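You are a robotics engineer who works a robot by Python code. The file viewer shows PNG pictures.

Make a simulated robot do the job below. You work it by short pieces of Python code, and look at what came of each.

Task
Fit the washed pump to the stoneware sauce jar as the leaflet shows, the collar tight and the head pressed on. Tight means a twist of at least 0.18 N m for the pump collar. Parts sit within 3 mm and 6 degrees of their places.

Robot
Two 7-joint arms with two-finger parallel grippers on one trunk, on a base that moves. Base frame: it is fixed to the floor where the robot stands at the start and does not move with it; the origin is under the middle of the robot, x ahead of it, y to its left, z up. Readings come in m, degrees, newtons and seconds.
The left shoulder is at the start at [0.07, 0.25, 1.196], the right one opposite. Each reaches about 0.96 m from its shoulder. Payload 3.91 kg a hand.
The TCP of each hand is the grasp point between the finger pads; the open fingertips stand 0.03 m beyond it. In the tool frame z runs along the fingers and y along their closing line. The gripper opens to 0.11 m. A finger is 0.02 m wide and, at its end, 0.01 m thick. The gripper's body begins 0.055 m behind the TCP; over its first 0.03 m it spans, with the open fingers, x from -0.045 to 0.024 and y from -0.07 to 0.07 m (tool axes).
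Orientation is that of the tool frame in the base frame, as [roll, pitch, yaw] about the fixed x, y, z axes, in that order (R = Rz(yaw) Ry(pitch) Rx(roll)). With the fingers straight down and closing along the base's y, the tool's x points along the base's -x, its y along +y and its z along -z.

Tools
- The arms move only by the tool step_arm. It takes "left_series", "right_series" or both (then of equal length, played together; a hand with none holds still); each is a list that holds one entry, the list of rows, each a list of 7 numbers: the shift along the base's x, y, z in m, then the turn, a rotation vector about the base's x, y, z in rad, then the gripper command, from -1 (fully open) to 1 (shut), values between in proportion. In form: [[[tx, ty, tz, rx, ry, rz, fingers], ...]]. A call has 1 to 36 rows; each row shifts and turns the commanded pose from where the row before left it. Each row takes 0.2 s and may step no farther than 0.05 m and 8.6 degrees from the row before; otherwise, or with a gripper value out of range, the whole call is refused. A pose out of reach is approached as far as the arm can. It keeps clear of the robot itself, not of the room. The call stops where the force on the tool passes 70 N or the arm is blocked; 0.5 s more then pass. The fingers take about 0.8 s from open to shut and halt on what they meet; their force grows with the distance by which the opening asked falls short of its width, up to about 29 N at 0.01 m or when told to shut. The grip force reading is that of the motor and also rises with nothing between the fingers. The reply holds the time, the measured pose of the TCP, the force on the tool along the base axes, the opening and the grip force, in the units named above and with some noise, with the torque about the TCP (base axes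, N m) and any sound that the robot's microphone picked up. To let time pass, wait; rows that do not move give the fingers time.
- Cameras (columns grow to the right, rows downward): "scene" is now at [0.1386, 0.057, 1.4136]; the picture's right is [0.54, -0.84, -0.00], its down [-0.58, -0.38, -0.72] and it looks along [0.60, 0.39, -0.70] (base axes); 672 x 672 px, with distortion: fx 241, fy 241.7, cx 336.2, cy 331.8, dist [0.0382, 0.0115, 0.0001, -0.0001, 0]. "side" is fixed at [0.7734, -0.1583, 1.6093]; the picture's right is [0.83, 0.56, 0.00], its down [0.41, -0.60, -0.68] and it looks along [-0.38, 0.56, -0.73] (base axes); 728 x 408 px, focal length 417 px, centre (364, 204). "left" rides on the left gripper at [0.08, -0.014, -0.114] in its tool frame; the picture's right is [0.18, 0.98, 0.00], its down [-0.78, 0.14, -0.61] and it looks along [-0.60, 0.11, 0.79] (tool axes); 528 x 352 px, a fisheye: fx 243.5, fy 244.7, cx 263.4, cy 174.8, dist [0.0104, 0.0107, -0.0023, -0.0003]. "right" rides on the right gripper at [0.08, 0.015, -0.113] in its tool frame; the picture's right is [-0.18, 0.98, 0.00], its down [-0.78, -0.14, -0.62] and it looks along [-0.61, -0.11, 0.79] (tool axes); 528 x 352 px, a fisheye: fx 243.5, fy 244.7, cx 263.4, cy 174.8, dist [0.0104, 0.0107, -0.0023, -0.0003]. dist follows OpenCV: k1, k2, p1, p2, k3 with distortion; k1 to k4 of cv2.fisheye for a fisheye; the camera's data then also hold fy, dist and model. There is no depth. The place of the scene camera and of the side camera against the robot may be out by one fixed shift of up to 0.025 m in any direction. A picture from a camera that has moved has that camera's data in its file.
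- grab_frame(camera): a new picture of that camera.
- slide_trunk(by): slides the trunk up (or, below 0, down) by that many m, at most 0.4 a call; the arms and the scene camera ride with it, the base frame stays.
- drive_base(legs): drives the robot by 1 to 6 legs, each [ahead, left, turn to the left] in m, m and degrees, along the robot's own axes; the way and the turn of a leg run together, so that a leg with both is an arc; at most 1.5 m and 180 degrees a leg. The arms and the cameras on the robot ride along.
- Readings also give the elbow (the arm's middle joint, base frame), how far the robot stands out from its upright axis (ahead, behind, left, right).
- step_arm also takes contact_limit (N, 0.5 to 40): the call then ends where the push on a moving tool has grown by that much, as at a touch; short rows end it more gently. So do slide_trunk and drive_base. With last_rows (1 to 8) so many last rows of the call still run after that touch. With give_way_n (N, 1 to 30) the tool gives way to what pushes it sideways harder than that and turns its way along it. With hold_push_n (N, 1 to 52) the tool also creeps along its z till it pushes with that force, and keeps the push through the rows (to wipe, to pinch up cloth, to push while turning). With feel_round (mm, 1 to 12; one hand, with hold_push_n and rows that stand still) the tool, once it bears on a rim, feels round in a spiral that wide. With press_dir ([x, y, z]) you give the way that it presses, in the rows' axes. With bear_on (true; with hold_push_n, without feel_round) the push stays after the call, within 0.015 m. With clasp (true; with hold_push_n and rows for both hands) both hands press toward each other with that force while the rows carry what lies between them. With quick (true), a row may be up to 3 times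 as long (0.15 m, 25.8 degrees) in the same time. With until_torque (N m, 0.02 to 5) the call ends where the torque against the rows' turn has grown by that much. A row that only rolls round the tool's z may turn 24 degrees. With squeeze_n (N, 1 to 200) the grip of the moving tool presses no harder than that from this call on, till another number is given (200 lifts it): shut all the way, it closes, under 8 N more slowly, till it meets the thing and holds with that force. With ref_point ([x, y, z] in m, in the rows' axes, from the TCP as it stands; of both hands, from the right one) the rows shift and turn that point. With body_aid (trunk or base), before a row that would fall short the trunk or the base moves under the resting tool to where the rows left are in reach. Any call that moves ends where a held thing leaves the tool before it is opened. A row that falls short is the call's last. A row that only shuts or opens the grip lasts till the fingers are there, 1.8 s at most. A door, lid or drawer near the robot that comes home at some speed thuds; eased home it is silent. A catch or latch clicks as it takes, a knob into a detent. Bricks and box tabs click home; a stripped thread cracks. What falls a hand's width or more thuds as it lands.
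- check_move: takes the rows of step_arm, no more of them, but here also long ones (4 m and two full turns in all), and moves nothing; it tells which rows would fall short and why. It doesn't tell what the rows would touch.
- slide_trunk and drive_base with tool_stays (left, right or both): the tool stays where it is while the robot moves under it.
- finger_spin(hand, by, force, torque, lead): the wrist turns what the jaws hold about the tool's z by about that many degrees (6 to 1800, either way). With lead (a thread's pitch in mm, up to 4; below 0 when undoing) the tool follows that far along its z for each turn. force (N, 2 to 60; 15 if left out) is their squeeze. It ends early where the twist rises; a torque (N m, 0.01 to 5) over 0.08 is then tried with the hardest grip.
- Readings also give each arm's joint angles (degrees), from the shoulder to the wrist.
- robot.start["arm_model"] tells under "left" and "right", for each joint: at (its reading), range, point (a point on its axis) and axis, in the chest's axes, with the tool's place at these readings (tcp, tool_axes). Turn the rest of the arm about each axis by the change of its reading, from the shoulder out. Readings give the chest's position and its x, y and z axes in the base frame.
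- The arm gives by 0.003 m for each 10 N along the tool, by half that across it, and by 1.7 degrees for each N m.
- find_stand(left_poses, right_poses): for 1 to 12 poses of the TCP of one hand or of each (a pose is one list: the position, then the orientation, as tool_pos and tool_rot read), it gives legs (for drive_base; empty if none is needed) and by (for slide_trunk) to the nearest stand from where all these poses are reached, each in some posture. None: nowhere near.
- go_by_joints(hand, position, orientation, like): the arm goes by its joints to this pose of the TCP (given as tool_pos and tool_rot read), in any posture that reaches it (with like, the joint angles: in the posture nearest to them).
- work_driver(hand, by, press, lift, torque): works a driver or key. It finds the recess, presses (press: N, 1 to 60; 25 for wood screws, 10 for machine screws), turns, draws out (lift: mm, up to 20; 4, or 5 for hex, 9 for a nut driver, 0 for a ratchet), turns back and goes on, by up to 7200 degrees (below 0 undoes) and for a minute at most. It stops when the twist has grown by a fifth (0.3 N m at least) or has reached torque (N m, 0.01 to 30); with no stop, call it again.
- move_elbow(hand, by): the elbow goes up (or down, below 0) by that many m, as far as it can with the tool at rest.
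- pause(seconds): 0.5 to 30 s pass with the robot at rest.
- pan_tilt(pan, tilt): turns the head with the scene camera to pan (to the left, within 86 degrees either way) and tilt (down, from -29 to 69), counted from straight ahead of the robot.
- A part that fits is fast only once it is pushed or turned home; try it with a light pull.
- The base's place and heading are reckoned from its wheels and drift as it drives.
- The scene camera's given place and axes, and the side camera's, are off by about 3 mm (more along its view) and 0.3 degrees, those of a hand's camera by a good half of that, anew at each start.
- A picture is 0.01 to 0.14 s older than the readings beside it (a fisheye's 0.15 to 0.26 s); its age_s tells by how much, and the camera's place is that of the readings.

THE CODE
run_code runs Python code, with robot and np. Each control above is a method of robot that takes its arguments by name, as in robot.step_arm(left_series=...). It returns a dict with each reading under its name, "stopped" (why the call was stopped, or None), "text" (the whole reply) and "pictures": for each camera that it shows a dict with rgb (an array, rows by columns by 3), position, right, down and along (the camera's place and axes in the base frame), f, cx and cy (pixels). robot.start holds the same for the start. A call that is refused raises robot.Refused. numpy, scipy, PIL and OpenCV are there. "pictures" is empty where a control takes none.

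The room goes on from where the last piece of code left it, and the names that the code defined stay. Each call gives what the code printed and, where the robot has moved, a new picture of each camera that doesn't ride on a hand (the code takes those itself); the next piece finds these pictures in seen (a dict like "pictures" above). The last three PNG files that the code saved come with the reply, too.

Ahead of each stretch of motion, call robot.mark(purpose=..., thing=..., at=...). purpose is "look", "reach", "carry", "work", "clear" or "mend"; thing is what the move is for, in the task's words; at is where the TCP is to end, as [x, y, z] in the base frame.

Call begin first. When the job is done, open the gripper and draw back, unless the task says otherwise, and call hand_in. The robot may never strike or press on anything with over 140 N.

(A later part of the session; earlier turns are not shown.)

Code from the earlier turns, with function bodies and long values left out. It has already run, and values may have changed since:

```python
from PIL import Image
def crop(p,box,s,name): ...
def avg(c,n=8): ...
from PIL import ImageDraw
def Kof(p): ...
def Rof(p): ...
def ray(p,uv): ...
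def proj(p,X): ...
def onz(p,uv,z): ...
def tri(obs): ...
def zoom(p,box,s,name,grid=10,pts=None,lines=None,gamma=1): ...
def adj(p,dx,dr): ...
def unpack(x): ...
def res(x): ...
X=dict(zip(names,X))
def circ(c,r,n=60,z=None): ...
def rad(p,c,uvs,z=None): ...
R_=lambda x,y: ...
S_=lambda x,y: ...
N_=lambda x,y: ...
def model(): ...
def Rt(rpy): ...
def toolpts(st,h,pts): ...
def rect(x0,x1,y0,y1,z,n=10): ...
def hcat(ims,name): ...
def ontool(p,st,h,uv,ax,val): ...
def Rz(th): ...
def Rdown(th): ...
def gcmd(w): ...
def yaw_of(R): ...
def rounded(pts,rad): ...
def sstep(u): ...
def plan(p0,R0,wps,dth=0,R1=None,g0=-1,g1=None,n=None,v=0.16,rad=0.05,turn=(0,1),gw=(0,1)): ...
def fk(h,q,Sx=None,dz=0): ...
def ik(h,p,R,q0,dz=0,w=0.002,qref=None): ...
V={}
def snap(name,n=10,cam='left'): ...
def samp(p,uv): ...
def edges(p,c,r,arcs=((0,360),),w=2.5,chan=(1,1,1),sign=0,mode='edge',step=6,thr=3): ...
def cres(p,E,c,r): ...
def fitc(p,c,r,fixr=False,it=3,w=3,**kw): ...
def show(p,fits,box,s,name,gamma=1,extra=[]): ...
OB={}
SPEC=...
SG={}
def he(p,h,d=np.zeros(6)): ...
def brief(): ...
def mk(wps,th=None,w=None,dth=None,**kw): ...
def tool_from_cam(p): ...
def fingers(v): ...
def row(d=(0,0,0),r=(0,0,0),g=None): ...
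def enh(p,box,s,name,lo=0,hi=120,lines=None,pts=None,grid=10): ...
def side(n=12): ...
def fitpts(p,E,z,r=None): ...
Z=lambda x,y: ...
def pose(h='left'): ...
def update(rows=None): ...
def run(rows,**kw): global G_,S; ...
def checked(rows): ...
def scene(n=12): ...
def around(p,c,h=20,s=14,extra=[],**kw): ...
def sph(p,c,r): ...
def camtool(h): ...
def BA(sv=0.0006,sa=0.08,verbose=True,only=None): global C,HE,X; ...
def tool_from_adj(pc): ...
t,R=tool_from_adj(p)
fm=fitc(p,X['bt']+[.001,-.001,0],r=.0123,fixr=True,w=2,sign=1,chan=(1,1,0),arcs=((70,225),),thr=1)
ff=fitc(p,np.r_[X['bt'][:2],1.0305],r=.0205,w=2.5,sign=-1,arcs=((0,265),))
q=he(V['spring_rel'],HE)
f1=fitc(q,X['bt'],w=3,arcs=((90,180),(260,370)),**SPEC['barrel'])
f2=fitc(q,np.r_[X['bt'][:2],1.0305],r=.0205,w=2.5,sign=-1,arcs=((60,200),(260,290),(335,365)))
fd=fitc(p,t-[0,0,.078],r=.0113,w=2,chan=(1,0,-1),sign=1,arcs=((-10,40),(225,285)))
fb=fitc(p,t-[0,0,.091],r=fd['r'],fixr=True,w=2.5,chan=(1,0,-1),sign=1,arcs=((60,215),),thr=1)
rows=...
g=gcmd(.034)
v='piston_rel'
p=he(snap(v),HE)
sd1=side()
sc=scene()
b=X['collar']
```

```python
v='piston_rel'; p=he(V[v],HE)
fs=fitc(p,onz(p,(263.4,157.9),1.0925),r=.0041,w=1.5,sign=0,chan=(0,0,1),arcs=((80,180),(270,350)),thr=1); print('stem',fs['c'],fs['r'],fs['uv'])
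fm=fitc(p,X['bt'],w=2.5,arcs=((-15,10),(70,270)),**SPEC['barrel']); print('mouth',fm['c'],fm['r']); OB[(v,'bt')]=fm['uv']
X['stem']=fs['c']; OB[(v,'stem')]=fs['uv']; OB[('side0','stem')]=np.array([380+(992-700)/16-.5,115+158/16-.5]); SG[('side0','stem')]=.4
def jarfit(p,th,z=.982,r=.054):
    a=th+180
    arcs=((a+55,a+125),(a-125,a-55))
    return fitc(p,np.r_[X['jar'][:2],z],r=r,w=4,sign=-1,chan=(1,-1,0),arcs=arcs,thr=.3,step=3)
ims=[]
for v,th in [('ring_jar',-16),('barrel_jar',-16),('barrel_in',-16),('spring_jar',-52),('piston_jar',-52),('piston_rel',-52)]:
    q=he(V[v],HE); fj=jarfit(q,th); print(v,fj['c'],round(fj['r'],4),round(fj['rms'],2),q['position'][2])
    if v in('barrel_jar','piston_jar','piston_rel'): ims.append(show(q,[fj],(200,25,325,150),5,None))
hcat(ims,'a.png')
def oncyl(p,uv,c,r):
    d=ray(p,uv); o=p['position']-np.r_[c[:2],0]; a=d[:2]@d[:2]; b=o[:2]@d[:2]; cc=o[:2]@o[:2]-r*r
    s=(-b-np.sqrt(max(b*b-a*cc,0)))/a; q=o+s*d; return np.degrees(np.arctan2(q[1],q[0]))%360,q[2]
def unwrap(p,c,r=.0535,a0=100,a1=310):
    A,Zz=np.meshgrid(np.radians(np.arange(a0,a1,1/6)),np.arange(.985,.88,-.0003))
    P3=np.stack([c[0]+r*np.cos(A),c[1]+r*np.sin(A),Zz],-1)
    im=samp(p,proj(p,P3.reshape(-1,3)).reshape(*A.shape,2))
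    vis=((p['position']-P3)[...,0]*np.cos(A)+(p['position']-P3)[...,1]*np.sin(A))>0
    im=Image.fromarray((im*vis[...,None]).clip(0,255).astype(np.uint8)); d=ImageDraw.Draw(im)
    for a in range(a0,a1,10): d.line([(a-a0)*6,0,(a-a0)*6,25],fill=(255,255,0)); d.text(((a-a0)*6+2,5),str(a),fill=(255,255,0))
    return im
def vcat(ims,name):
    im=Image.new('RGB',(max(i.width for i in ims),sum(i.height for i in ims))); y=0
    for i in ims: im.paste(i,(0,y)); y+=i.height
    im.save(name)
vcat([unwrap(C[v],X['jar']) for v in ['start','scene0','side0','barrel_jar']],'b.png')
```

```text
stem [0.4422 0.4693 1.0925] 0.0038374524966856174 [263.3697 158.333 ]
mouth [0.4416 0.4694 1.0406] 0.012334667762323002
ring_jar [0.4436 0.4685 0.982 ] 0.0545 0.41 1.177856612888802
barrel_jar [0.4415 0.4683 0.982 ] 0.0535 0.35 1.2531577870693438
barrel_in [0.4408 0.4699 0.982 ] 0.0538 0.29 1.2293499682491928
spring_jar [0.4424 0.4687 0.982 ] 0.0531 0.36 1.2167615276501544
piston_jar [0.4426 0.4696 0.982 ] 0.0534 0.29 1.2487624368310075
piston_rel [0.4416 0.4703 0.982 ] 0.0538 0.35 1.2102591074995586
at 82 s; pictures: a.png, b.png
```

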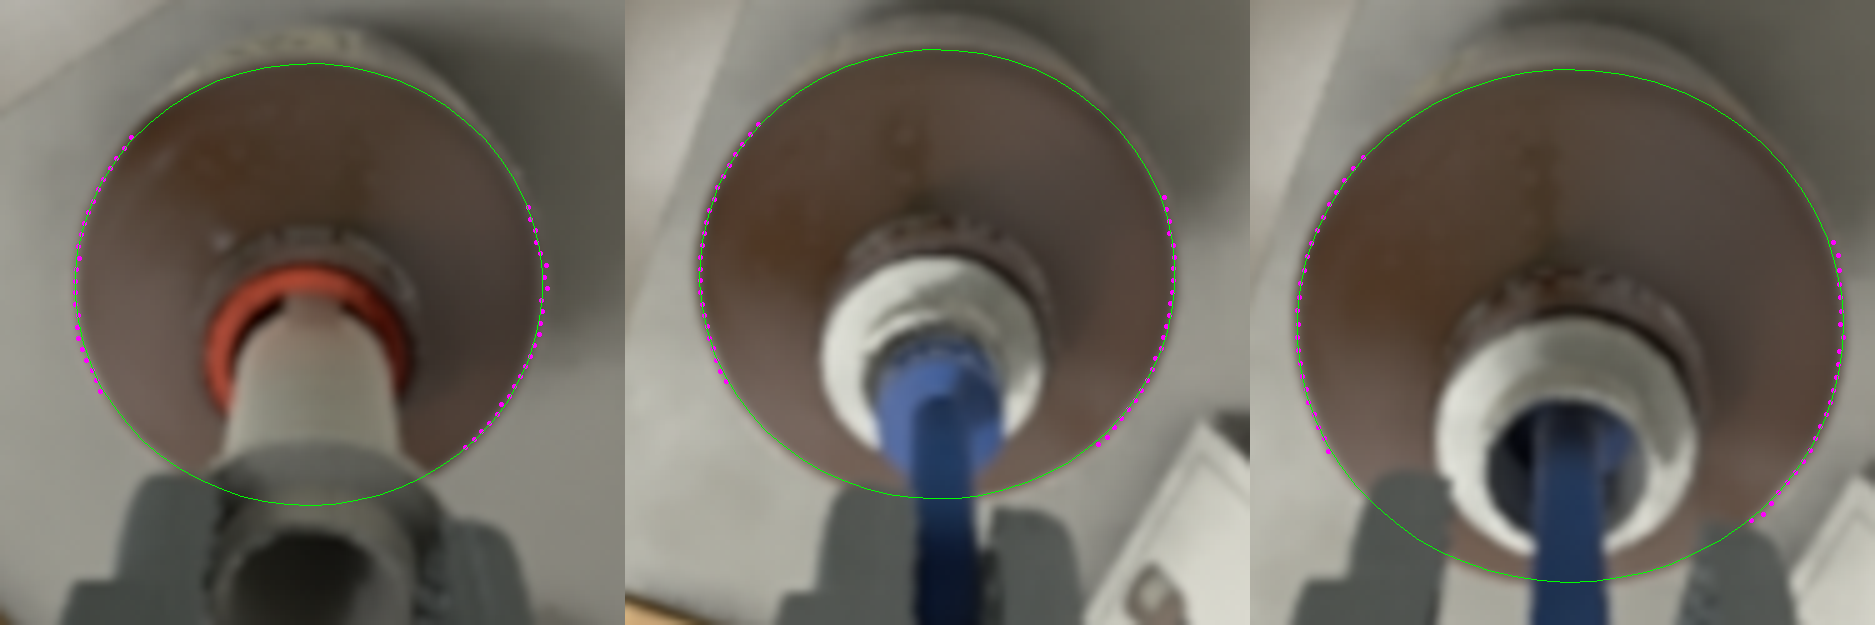

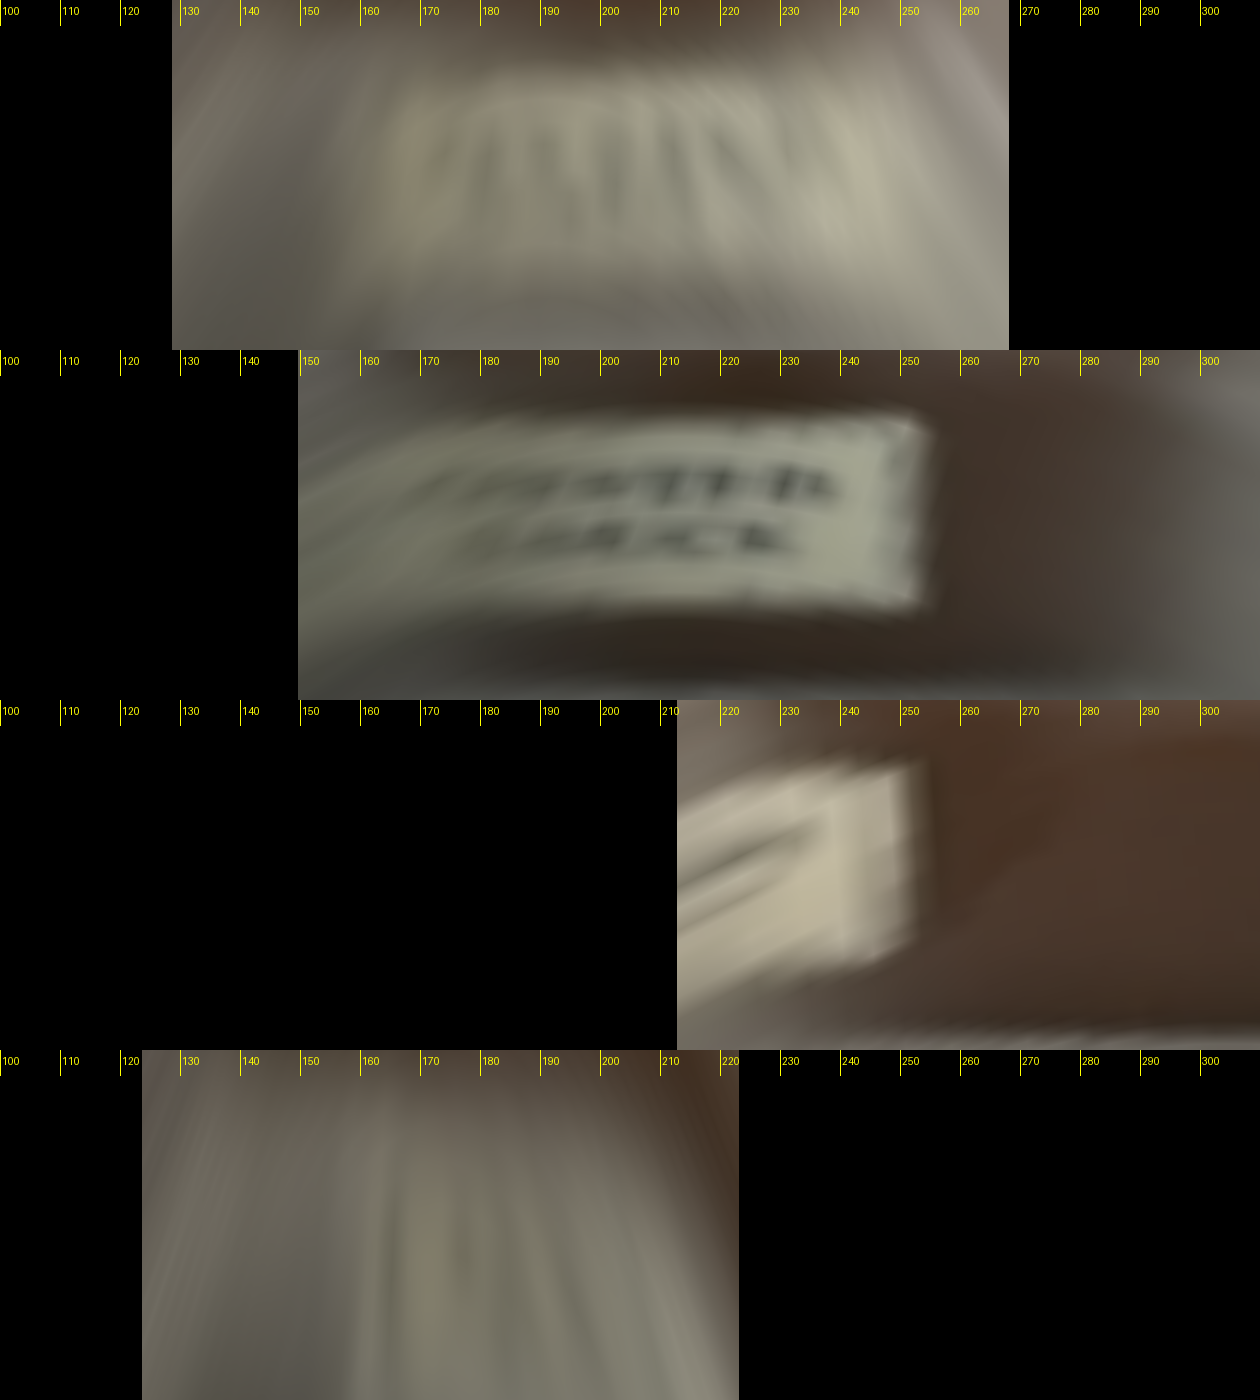

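```python
p0,_=pose(); b=X['collar']; tg=np.array([b[0],b[1],0.931])
rows,PP=mk([p0+[0,0,.055],[0.485,0.37,1.14],[tg[0],tg[1],1.02],tg],th=45,w=0.070,n=25,rad=[.022,.06,.05],turn=(.17,.9),gw=(.25,.6)); checked(rows)
robot.mark(purpose='reach',thing='pump collar',at=[float(b[0]),float(b[1]),0.923])
run(rows)
v='collar_lo'; p=he(snap(v),HE)
f=fitc(p,X['collar'],w=5,**SPEC['collar']); print(f['c'],f['r'],f['rms'])
f2=fitc(p,X['head'],r=.016,w=5,sign=-1,chan=(0,0,1),arcs=((200,350),)); print(f2['c'],f2['r'],f2['rms'])
f3=fitc(p,X['purple'],w=4,**SPEC['purple']); print(f3['c'],f3['r'],f3['rms'])
show(p,[f,f2,f3],(110,30,360,230),6,'a.png')
```

```text
t 87.5 stop None pos [0.5425, 0.2126, 0.9323] rot [179.8, 0.0, -134.8] F [0.4, 0.6, 0.0] T [0.02, -0.01, 0.03] w 0.0701 gf 0.0 q [82.7, 47.3, -92.5, 109.6, 82.7, -84.4, 107.9] chest [0.0038, 0.0001, 1.1999]
  >> left joints allow a turn about the tool's z of: [280.0, -60.0]
   est [0.5433 0.2126 0.932 ] meas-pred mm [-1.1  1.2  1.4] yaw 45.09 z [-0.0014  0.0009 -1.    ]
[0.5451 0.2134 0.919 ] 0.005510540132167939 0.1505022822304548
[0.5643 0.1443 0.9126] 0.016231774190341518 0.18097155008679855
Traceback (most recent call last):
  File "code53", line 9, in <module>
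    f3=fitc(p,X['purple'],w=4,**SPEC['purple']); print(f3['c'],f3['r'],f3['rms'])
  File "code16", line 30, in fitc
    s=least_squares(f,np.r_[c[:2],r]*1e3,loss='soft_l1',f_scale=.2)
  File "code16", line 29, in <lambda>
    f=lambda x:cres(p,E,np.r_[x[:2]/1e3,c[2]],r if fixr else x[2]/1e3)
               ~~~~^^^^^^^^^^^^^^^^^^^^^^^^^^^^^^^^^^^^^^^^^^^^^^^^^^^
  File "code16", line 21, in cres
    Q=onz(p,E,c[2]); d=Q[:,:2]-c[:2]; a=np.arctan2(d[:,1],d[:,0])
                       ~^^^^^^
IndexError: too many indices for array: array is 1-dimensional, but 2 were indexed
at 87 s; pictures: scene, side
```

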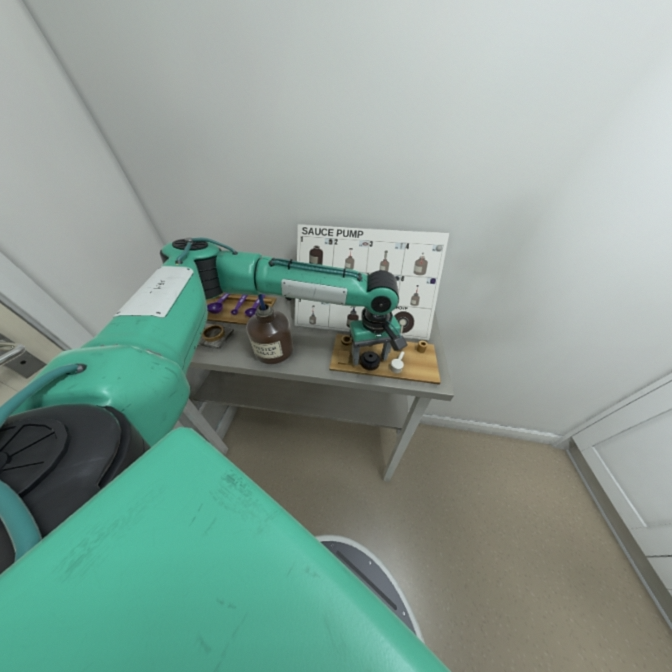

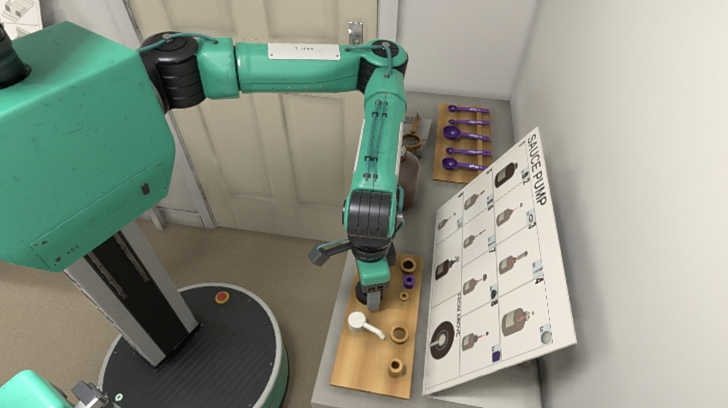

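```python
OB[(v,'collar')]=f['uv']; OB[(v,'head')]=f2['uv']; SG[(v,'head')]=.5
BA(sv=0.0008,only=[v,'collar','bt','head','purple','stem','jar'])
t,R=tool_from_adj(C[v]); d=onz(C[v],f['uv'],X['collar'][2])-t; print(t,d*1e3,R[:,2])
show(p,[f,f2],(110,30,360,230),6,'a.png')
```

```text
cost 35.5 HE mm [-0.0931  0.5149  2.403 ] deg [-0.2424  0.0881  0.2249] sd [0.3263 0.7835 0.8946] [0.1038 0.0844 0.0856]
   collar_lo [-0.52 -0.56 -0.82] [-0.01  0.02 -0.01] {'collar': [-0.1, -0.0], 'head': [0.3, -0.1]}
bt [0.4417 0.4687 1.0404] [0.6 0.6 1.3]
collar [0.544  0.2121 0.919 ] [0.5 0.4 1.2]
head [0.5628 0.1436 0.9128] [0.5 0.4 1.3]
jar [0.4416 0.4694 1.0237] [0.7 0.6 1.4]
purple [0.5978 0.2717 0.909 ] [0.5 0.5 1.2]
stem [0.4417 0.4692 1.0935] [0.8 0.7 1.4]
[0.543  0.2125 0.9316] [  0.9891  -0.4447 -12.5758] [-0.0033  0.0007 -1.    ]
at 87 s; pictures: a.png
```

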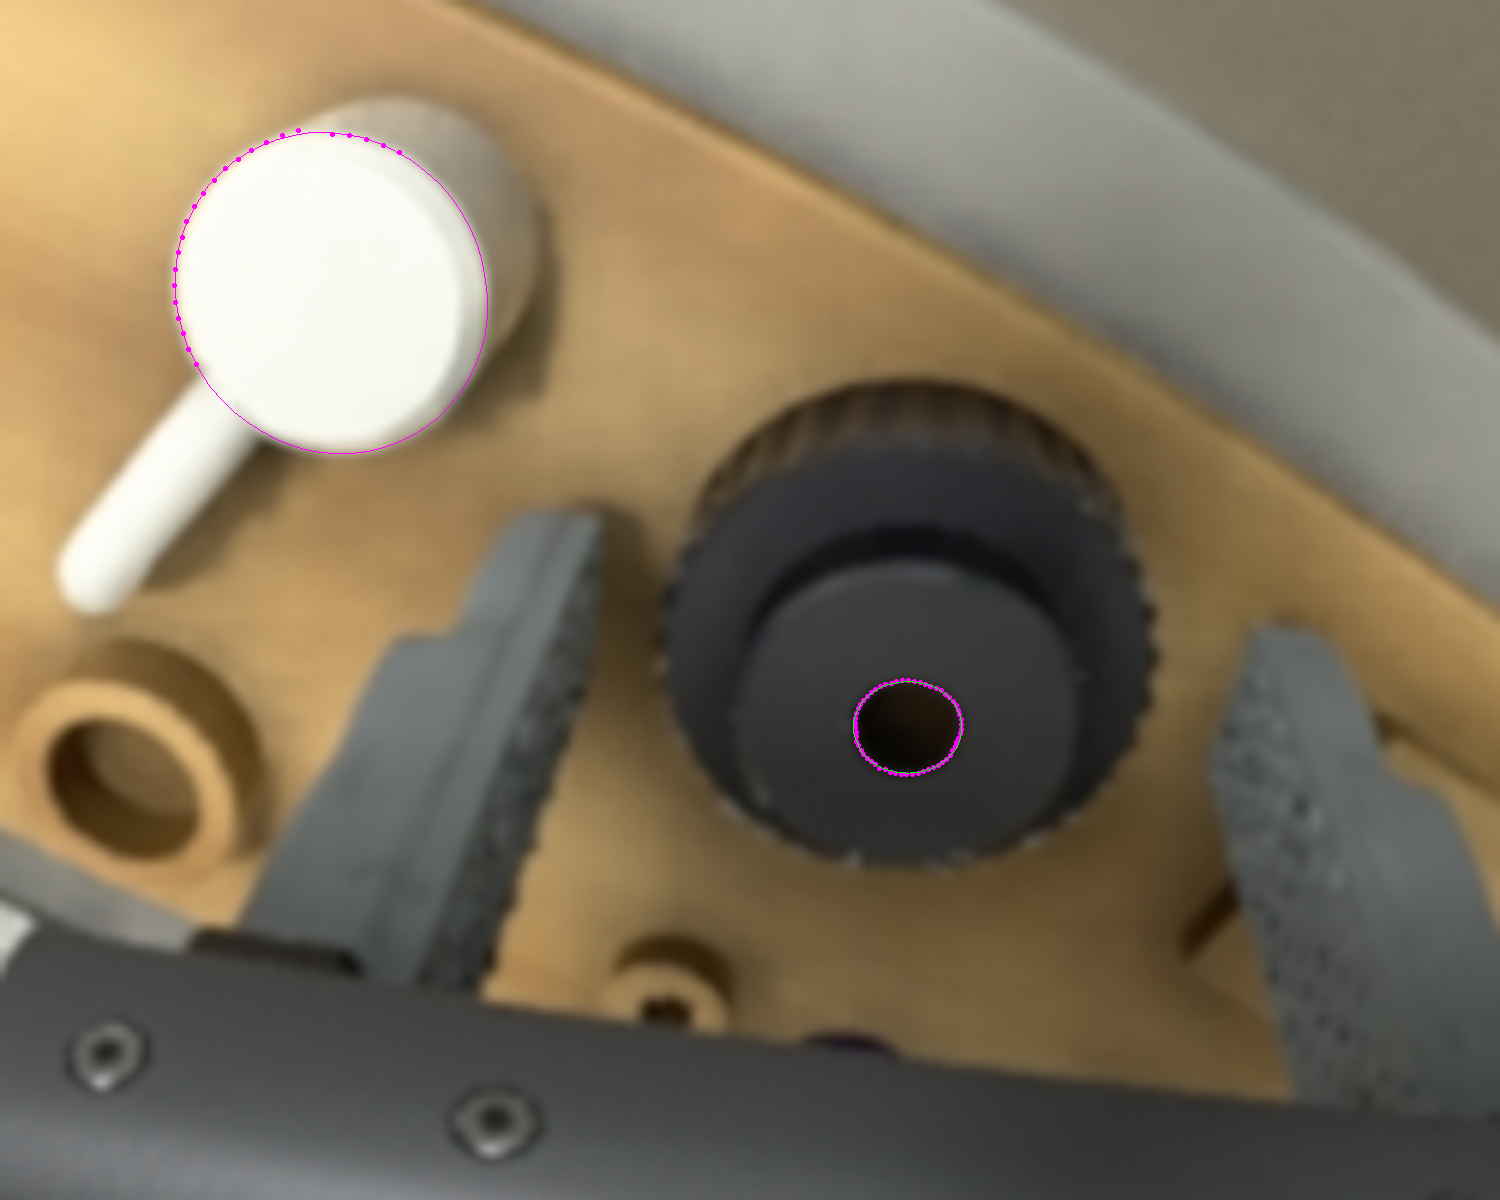

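```python
run([row((d[0]*.4,d[1]*.4,-.0025),g=gcmd(.067)),row((d[0]*.4,d[1]*.4,-.0035),g=gcmd(.063)),row((d[0]*.2,d[1]*.2,-.0022),g=gcmd(.060)),row(g=gcmd(.060)),row(g=1)],squeeze_n=20)
v='collar_held'; p=he(snap(v),HE)
f=fitc(p,X['collar'],w=5,**SPEC['collar']); t,R=tool_from_adj(p); print(f['c'],f['r'],f['uv'],t,R.T@(f['c']-t)*1e3)
show(p,[f],(190,80,340,200),8,'a.png',extra=[circ(f['c'],.0263,z=.8893),circ(f['c'],.0263,z=.9085)])
```

```text
t 89.9 stop None pos [0.545, 0.2127, 0.9238] rot [179.7, 0.2, -134.9] F [0.1, -0.2, 0.5] T [0.0, 0.02, -0.02] w 0.0542 gf 17.3 q [82.0, 47.0, -92.8, 109.2, 81.7, -83.9, 107.8] chest [0.0039, 0.0001, 1.1999]
  >> left joints allow a turn about the tool's z of: [280.0, -60.0]
   est [0.5443 0.2124 0.9236] meas-pred mm [ 0.1  0.7 -0.5] yaw 45.13 z [-0.0011  0.0034 -1.    ]
[0.5433 0.2125 0.919 ] 0.005433071957962844 [262.8075 158.0938] [0.5437 0.2129 0.9228] [0.5347 0.0067 3.7606]
at 90 s; pictures: scene, side, a.png
```

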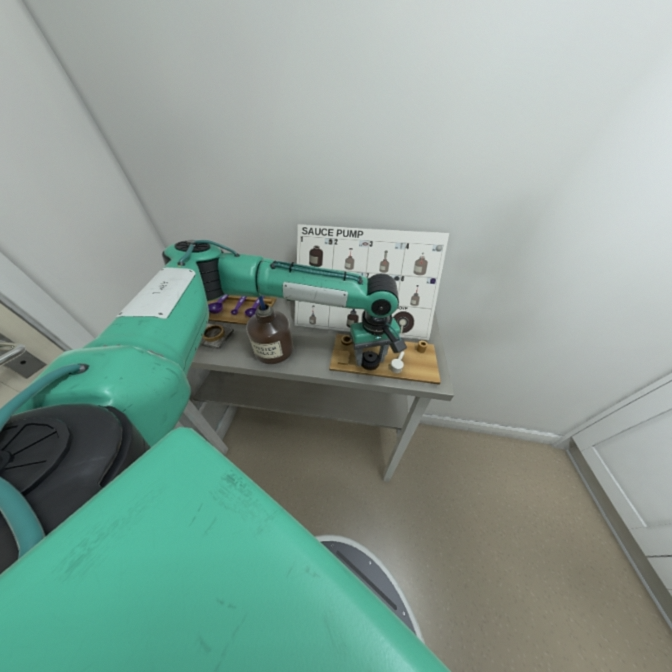

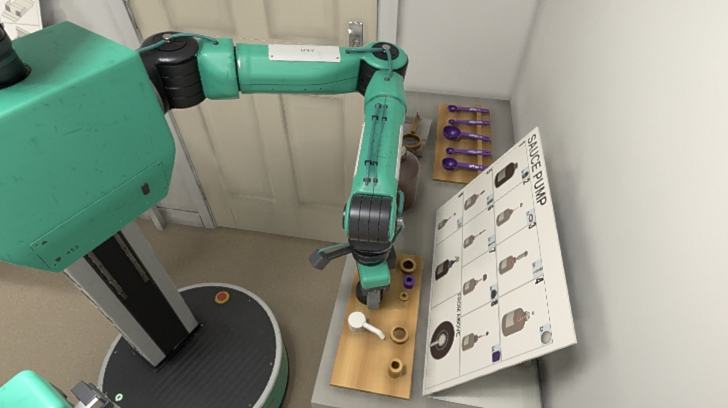

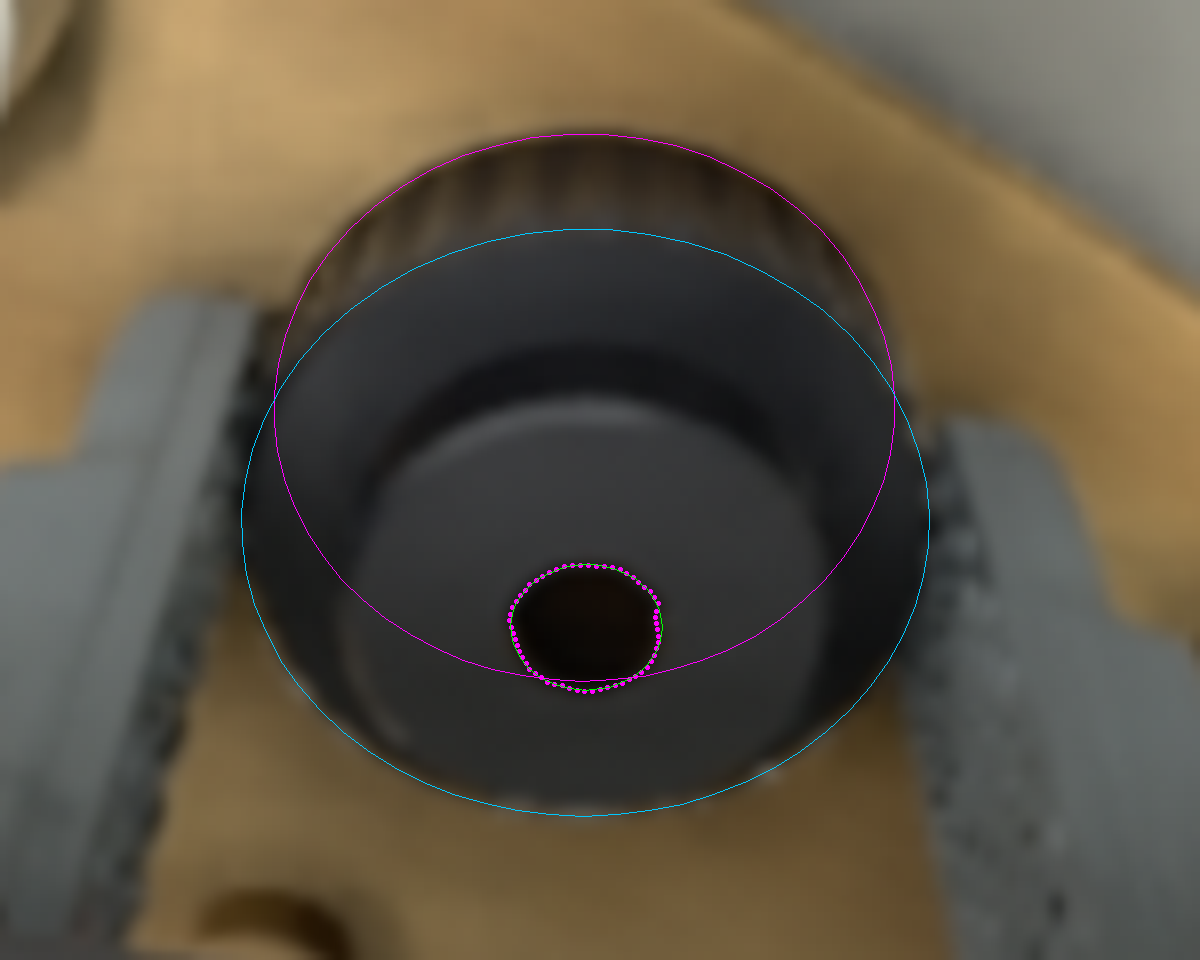

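```python
p0,_=pose(); JT=np.array([0.4412,0.4690])
rows,PP=mk([p0+[0,0,.09],[0.48,0.375,1.165],[*JT,1.165],[*JT,1.109]],th=100,n=22,rad=[.06,.05,.025],turn=(.15,.8)); checked(rows)
robot.mark(purpose='carry',thing='pump collar onto the jar neck',at=[*map(float,JT),1.055])
run(rows)
v='collar_jar'; p=he(snap(v),HE); sd1=side(); t,R=tool_from_adj(p); sc=scene()
f=fitc(p,t-[0,0,.004],w=5,**SPEC['collar']); print('hole',f['c'],f['uv'],t)
M_=[circ(X['bt'],.0123),circ(X['bt'],.0205,z=1.0305),circ(X['jar'],.0535,z=.98)]
hcat([show(p,[f],(195,35,330,190),6,None,extra=M_,gamma=.8),show(sd1,[],(375,105,425,170),13,None)],'a.png')
crop(p,(0,0,528,352),2.5,'b.png')
```

```text
t 95.4 stop None pos [0.4416, 0.4676, 1.1088] rot [180.0, 0.0, -80.2] F [-0.8, -0.8, 0.5] T [0.02, -0.02, 0.03] w 0.0542 gf 17.1 q [98.7, 84.7, -83.0, 116.7, 97.8, -103.5, 132.8] chest [0.0038, -0.0002, 1.1984]
  >> left joints allow a turn about the tool's z of: [300.0, -40.0]
   est [0.4416 0.4684 1.1087] meas-pred mm [ 0.6 -0.8 -0.3] yaw 99.92 z [-0.0002 -0.0004 -1.    ]
hole [0.4419 0.4698 1.1045] [262.2156 160.1525] [0.442  0.4687 1.1085]
at 95 s; pictures: scene, side, a.png, b.png
```

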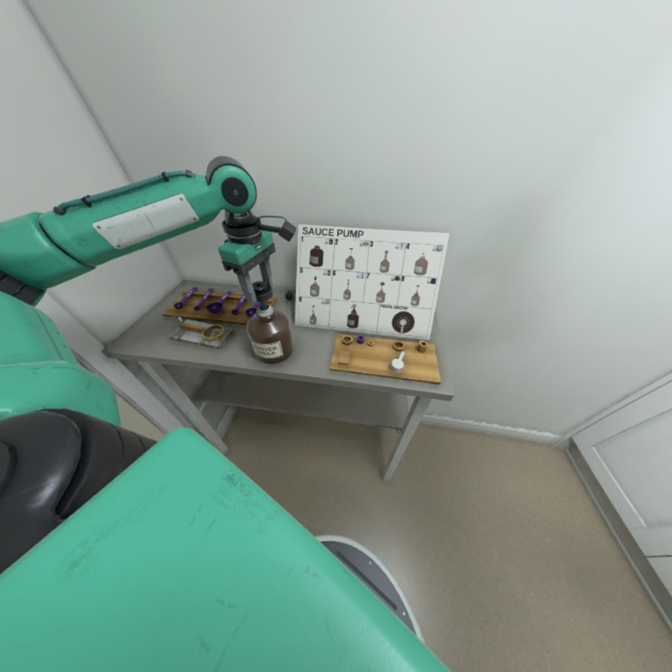

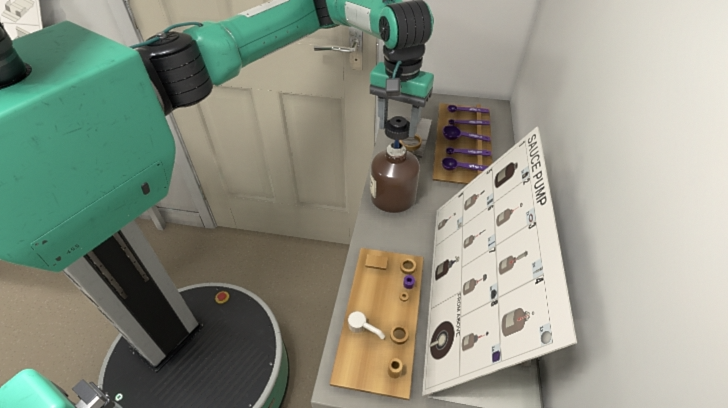

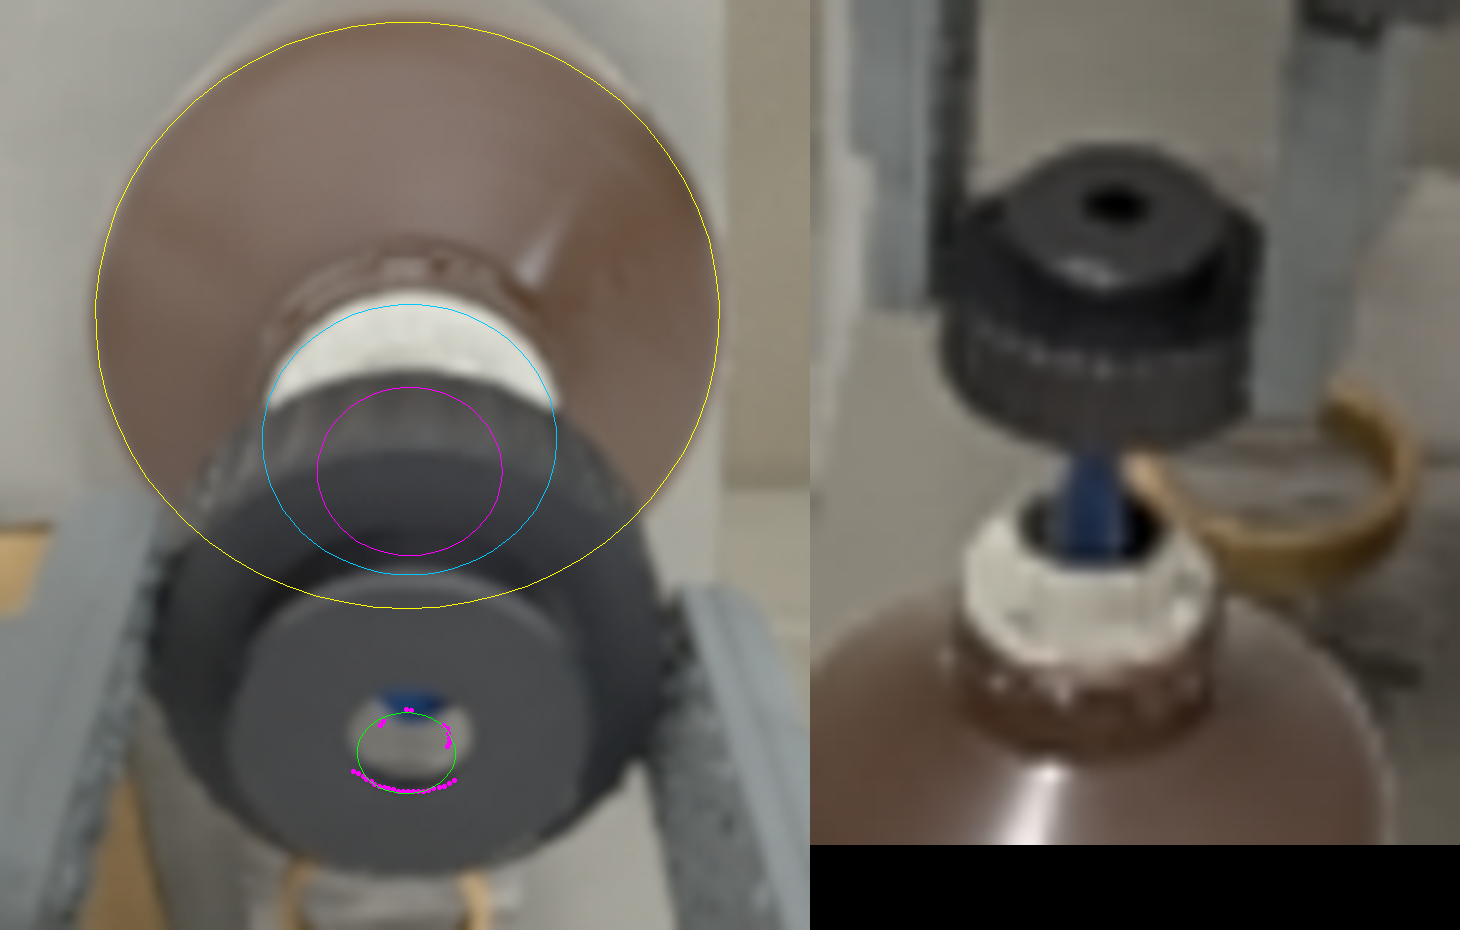

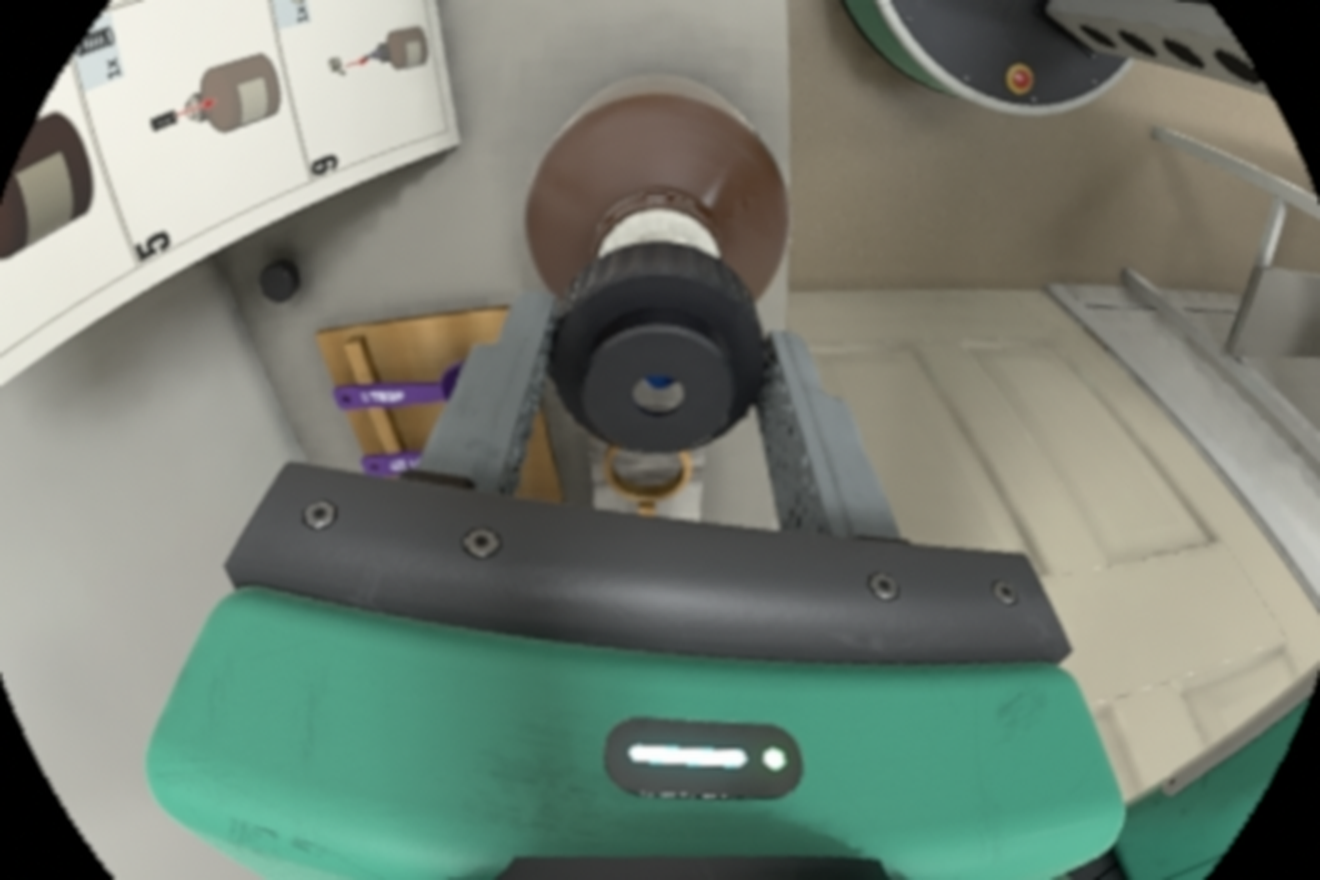

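```python
hole=onz(p,(262.8,158.1),t[2]-.004); fw=-R[:,0]
print('hole',hole)
ff=fitc(p,np.r_[X['bt'][:2],1.0305],r=.021,fixr=True,w=3,sign=-1,arcs=((205,335),)); print('flange',ff['c'],ff['rms'])
fj=jarfit(p,100); print('jar',fj['c'],fj['r'])
fs=fitc(p,X['stem'],r=.0041,fixr=True,w=2.5,sign=1,chan=(1,0,-1),arcs=((40,140),),thr=1); print('stem',fs['c'],fs['rms'])
show(p,[fs],(245,140,281,172),25,'a.png',gamma=.7,extra=[circ(hole,.0054),circ(fs['c']-[0,0,.001],.0047)])
```

```text
hole [0.442  0.4683 1.1045]
flange [0.4418 0.4678 1.0305] 0.14525506308832858
jar [0.4416 0.4698 0.982 ] 0.05338160691043891
stem [0.4413 0.4689 1.0935] 0.05811383378352848
at 95 s; pictures: a.png
```

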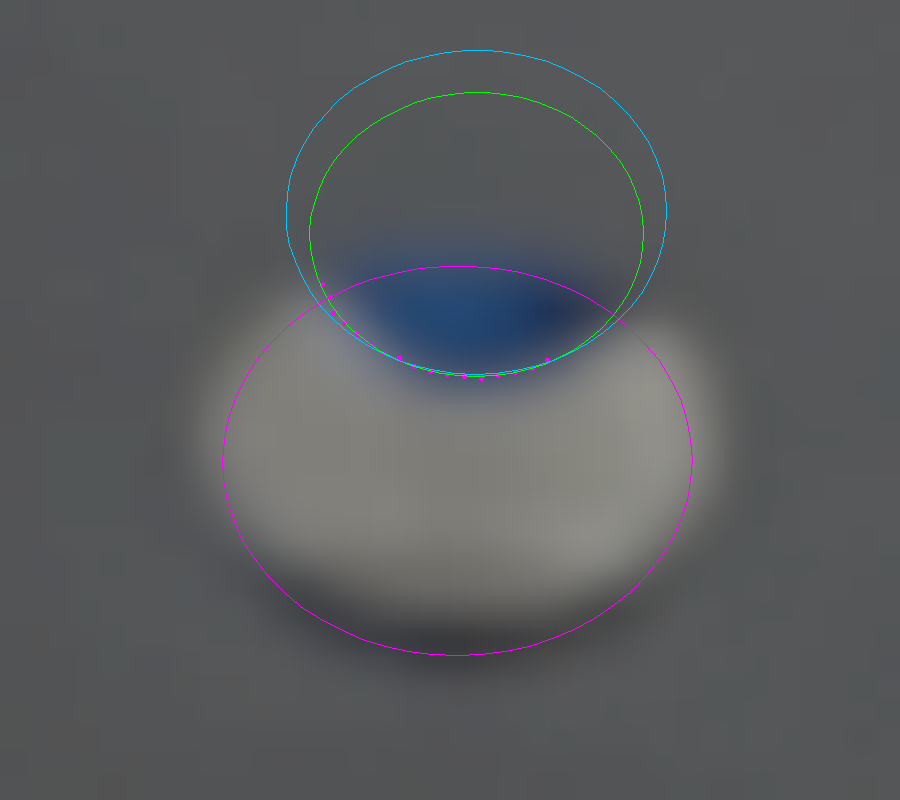

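```python
rows=[row((-.0003,.0004,-.002)),row((0,0,-.003)),row((0,0,-.002)),row((0,0,-.002)),row((0,0,-.002)),row((0,0,-.003))]+[row((0,0,-.005)) for _ in range(5)]+[row((0,0,-.003))]*2+[row((0,0,-.0015))]*10
run(rows,contact_limit=3.5)
v='collar_on'; p=he(snap(v),HE); sd1=side(); sc=scene()
hcat([show(p,[],(195,60,330,215),6,None,gamma=.8),show(sd1,[],(375,110,420,175),13,None)],'a.png')
```

```text
t 99.9 stop stopped in row 20 (left hand): the force on the tool changed by as much as was asked; the commanded pose now lies on the row's line, as far along as the tool got pos [0.4406, 0.4683, 1.0559] rot [-179.9, 0.0, -80.1] F [0.7, 2.3, 0.0] T [0.03, -0.03, 0.0] w 0.0542 gf 17.5 q [93.2, 86.1, -85.5, 118.4, 93.7, -96.6, 132.2] chest [0.0039, 0.0002, 1.1984]
  >> left joints allow a turn about the tool's z of: [300.0, -40.0]
  >> stopped in row 20 (left hand): the force on the tool changed by as much as was asked; the commanded pose now lies on the row's line, as far along as the tool got
   est [0.4411 0.4691 1.0558] meas-pred mm [-0.4  0.5  7.1] yaw 99.88 z [ 0.0008 -0.0001 -1.    ]
at 100 s; pictures: scene, side, a.png
```

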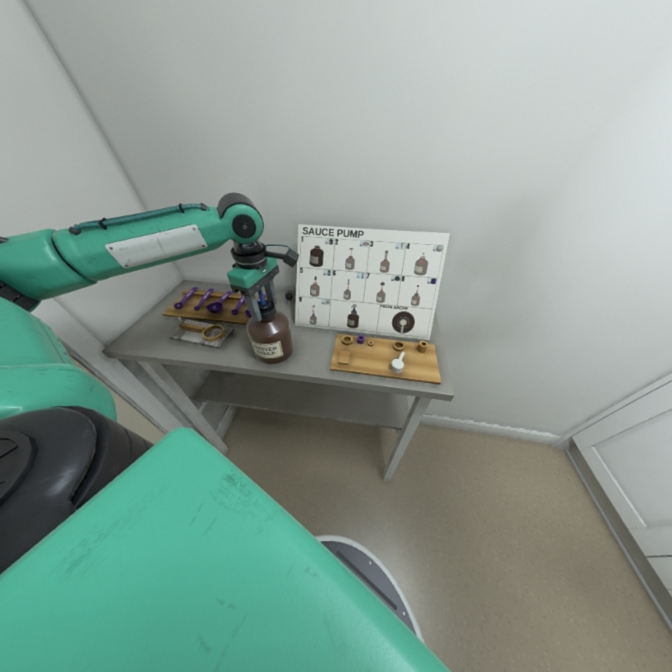

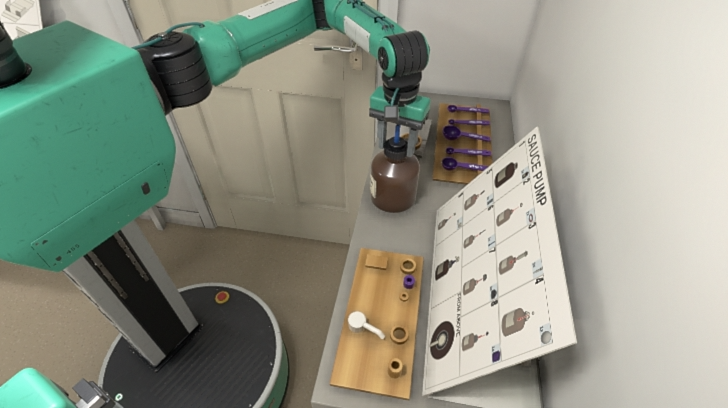

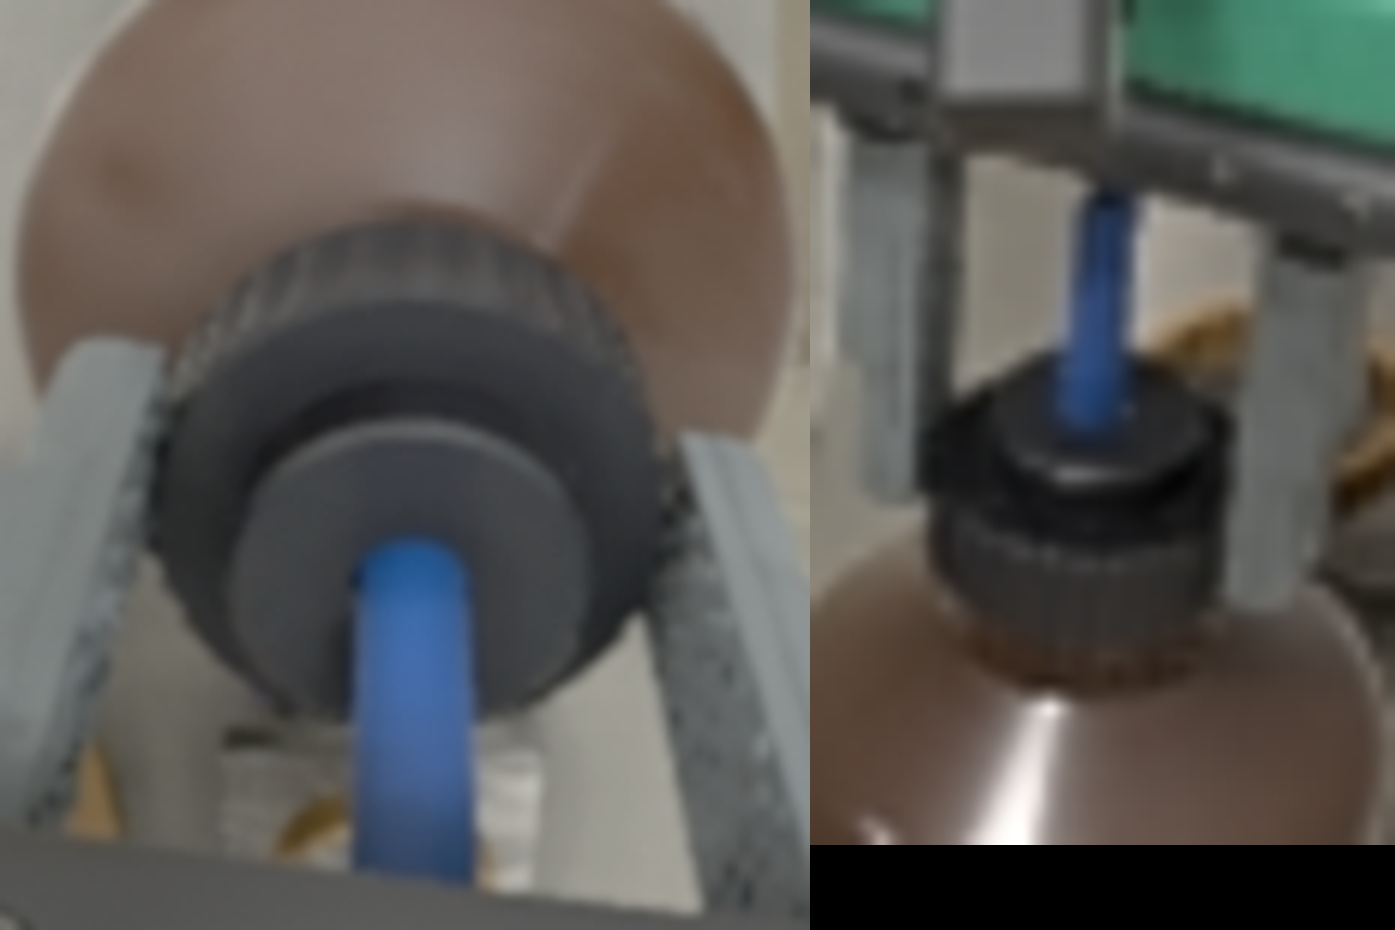

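```python
sc_ref=sc; sd_ref=sd1
robot.mark(purpose='work',thing='screw the pump collar tight',at=[0.4413,0.4693,1.048])
def roll(deg,g=None): return row(r=(0,0,np.radians(deg)),g=g)
rows=[row((.0001,.0004,0)),roll(-6),roll(-10)]+[roll(-14)]*8+[roll(-8),row(),row(),row()]
run(rows,hold_push_n=4,until_torque=0.15)
v='scr1'; p=he(snap(v),HE); sd1=side(); sc=scene()
hcat([show(p,[],(195,60,330,215),5,None,gamma=.8),show(sd1,[],(365,110,425,215),8,None),show(sc,[],(240,285,300,365),10,None)],'a.png')
```

```text
t 103.1 stop None pos [0.4392, 0.4709, 1.0537] rot [179.7, 0.0, 143.7] F [0.2, 5.3, 5.4] T [0.06, 0.03, 0.0] w 0.0542 gf 17.1 q [86.1, 86.1, -78.5, 118.4, 93.0, -96.7, -3.8] chest [0.0043, 0.0009, 1.1995]
  >> left joints allow a turn about the tool's z of: [160.0, -170.0]
   est [0.4408 0.4699 1.055 ] meas-pred mm [-1.   1.1 -2.2] yaw -36.2 z [ 0.0009  0.0014 -1.    ]
at 103 s; pictures: scene, side, a.png
```

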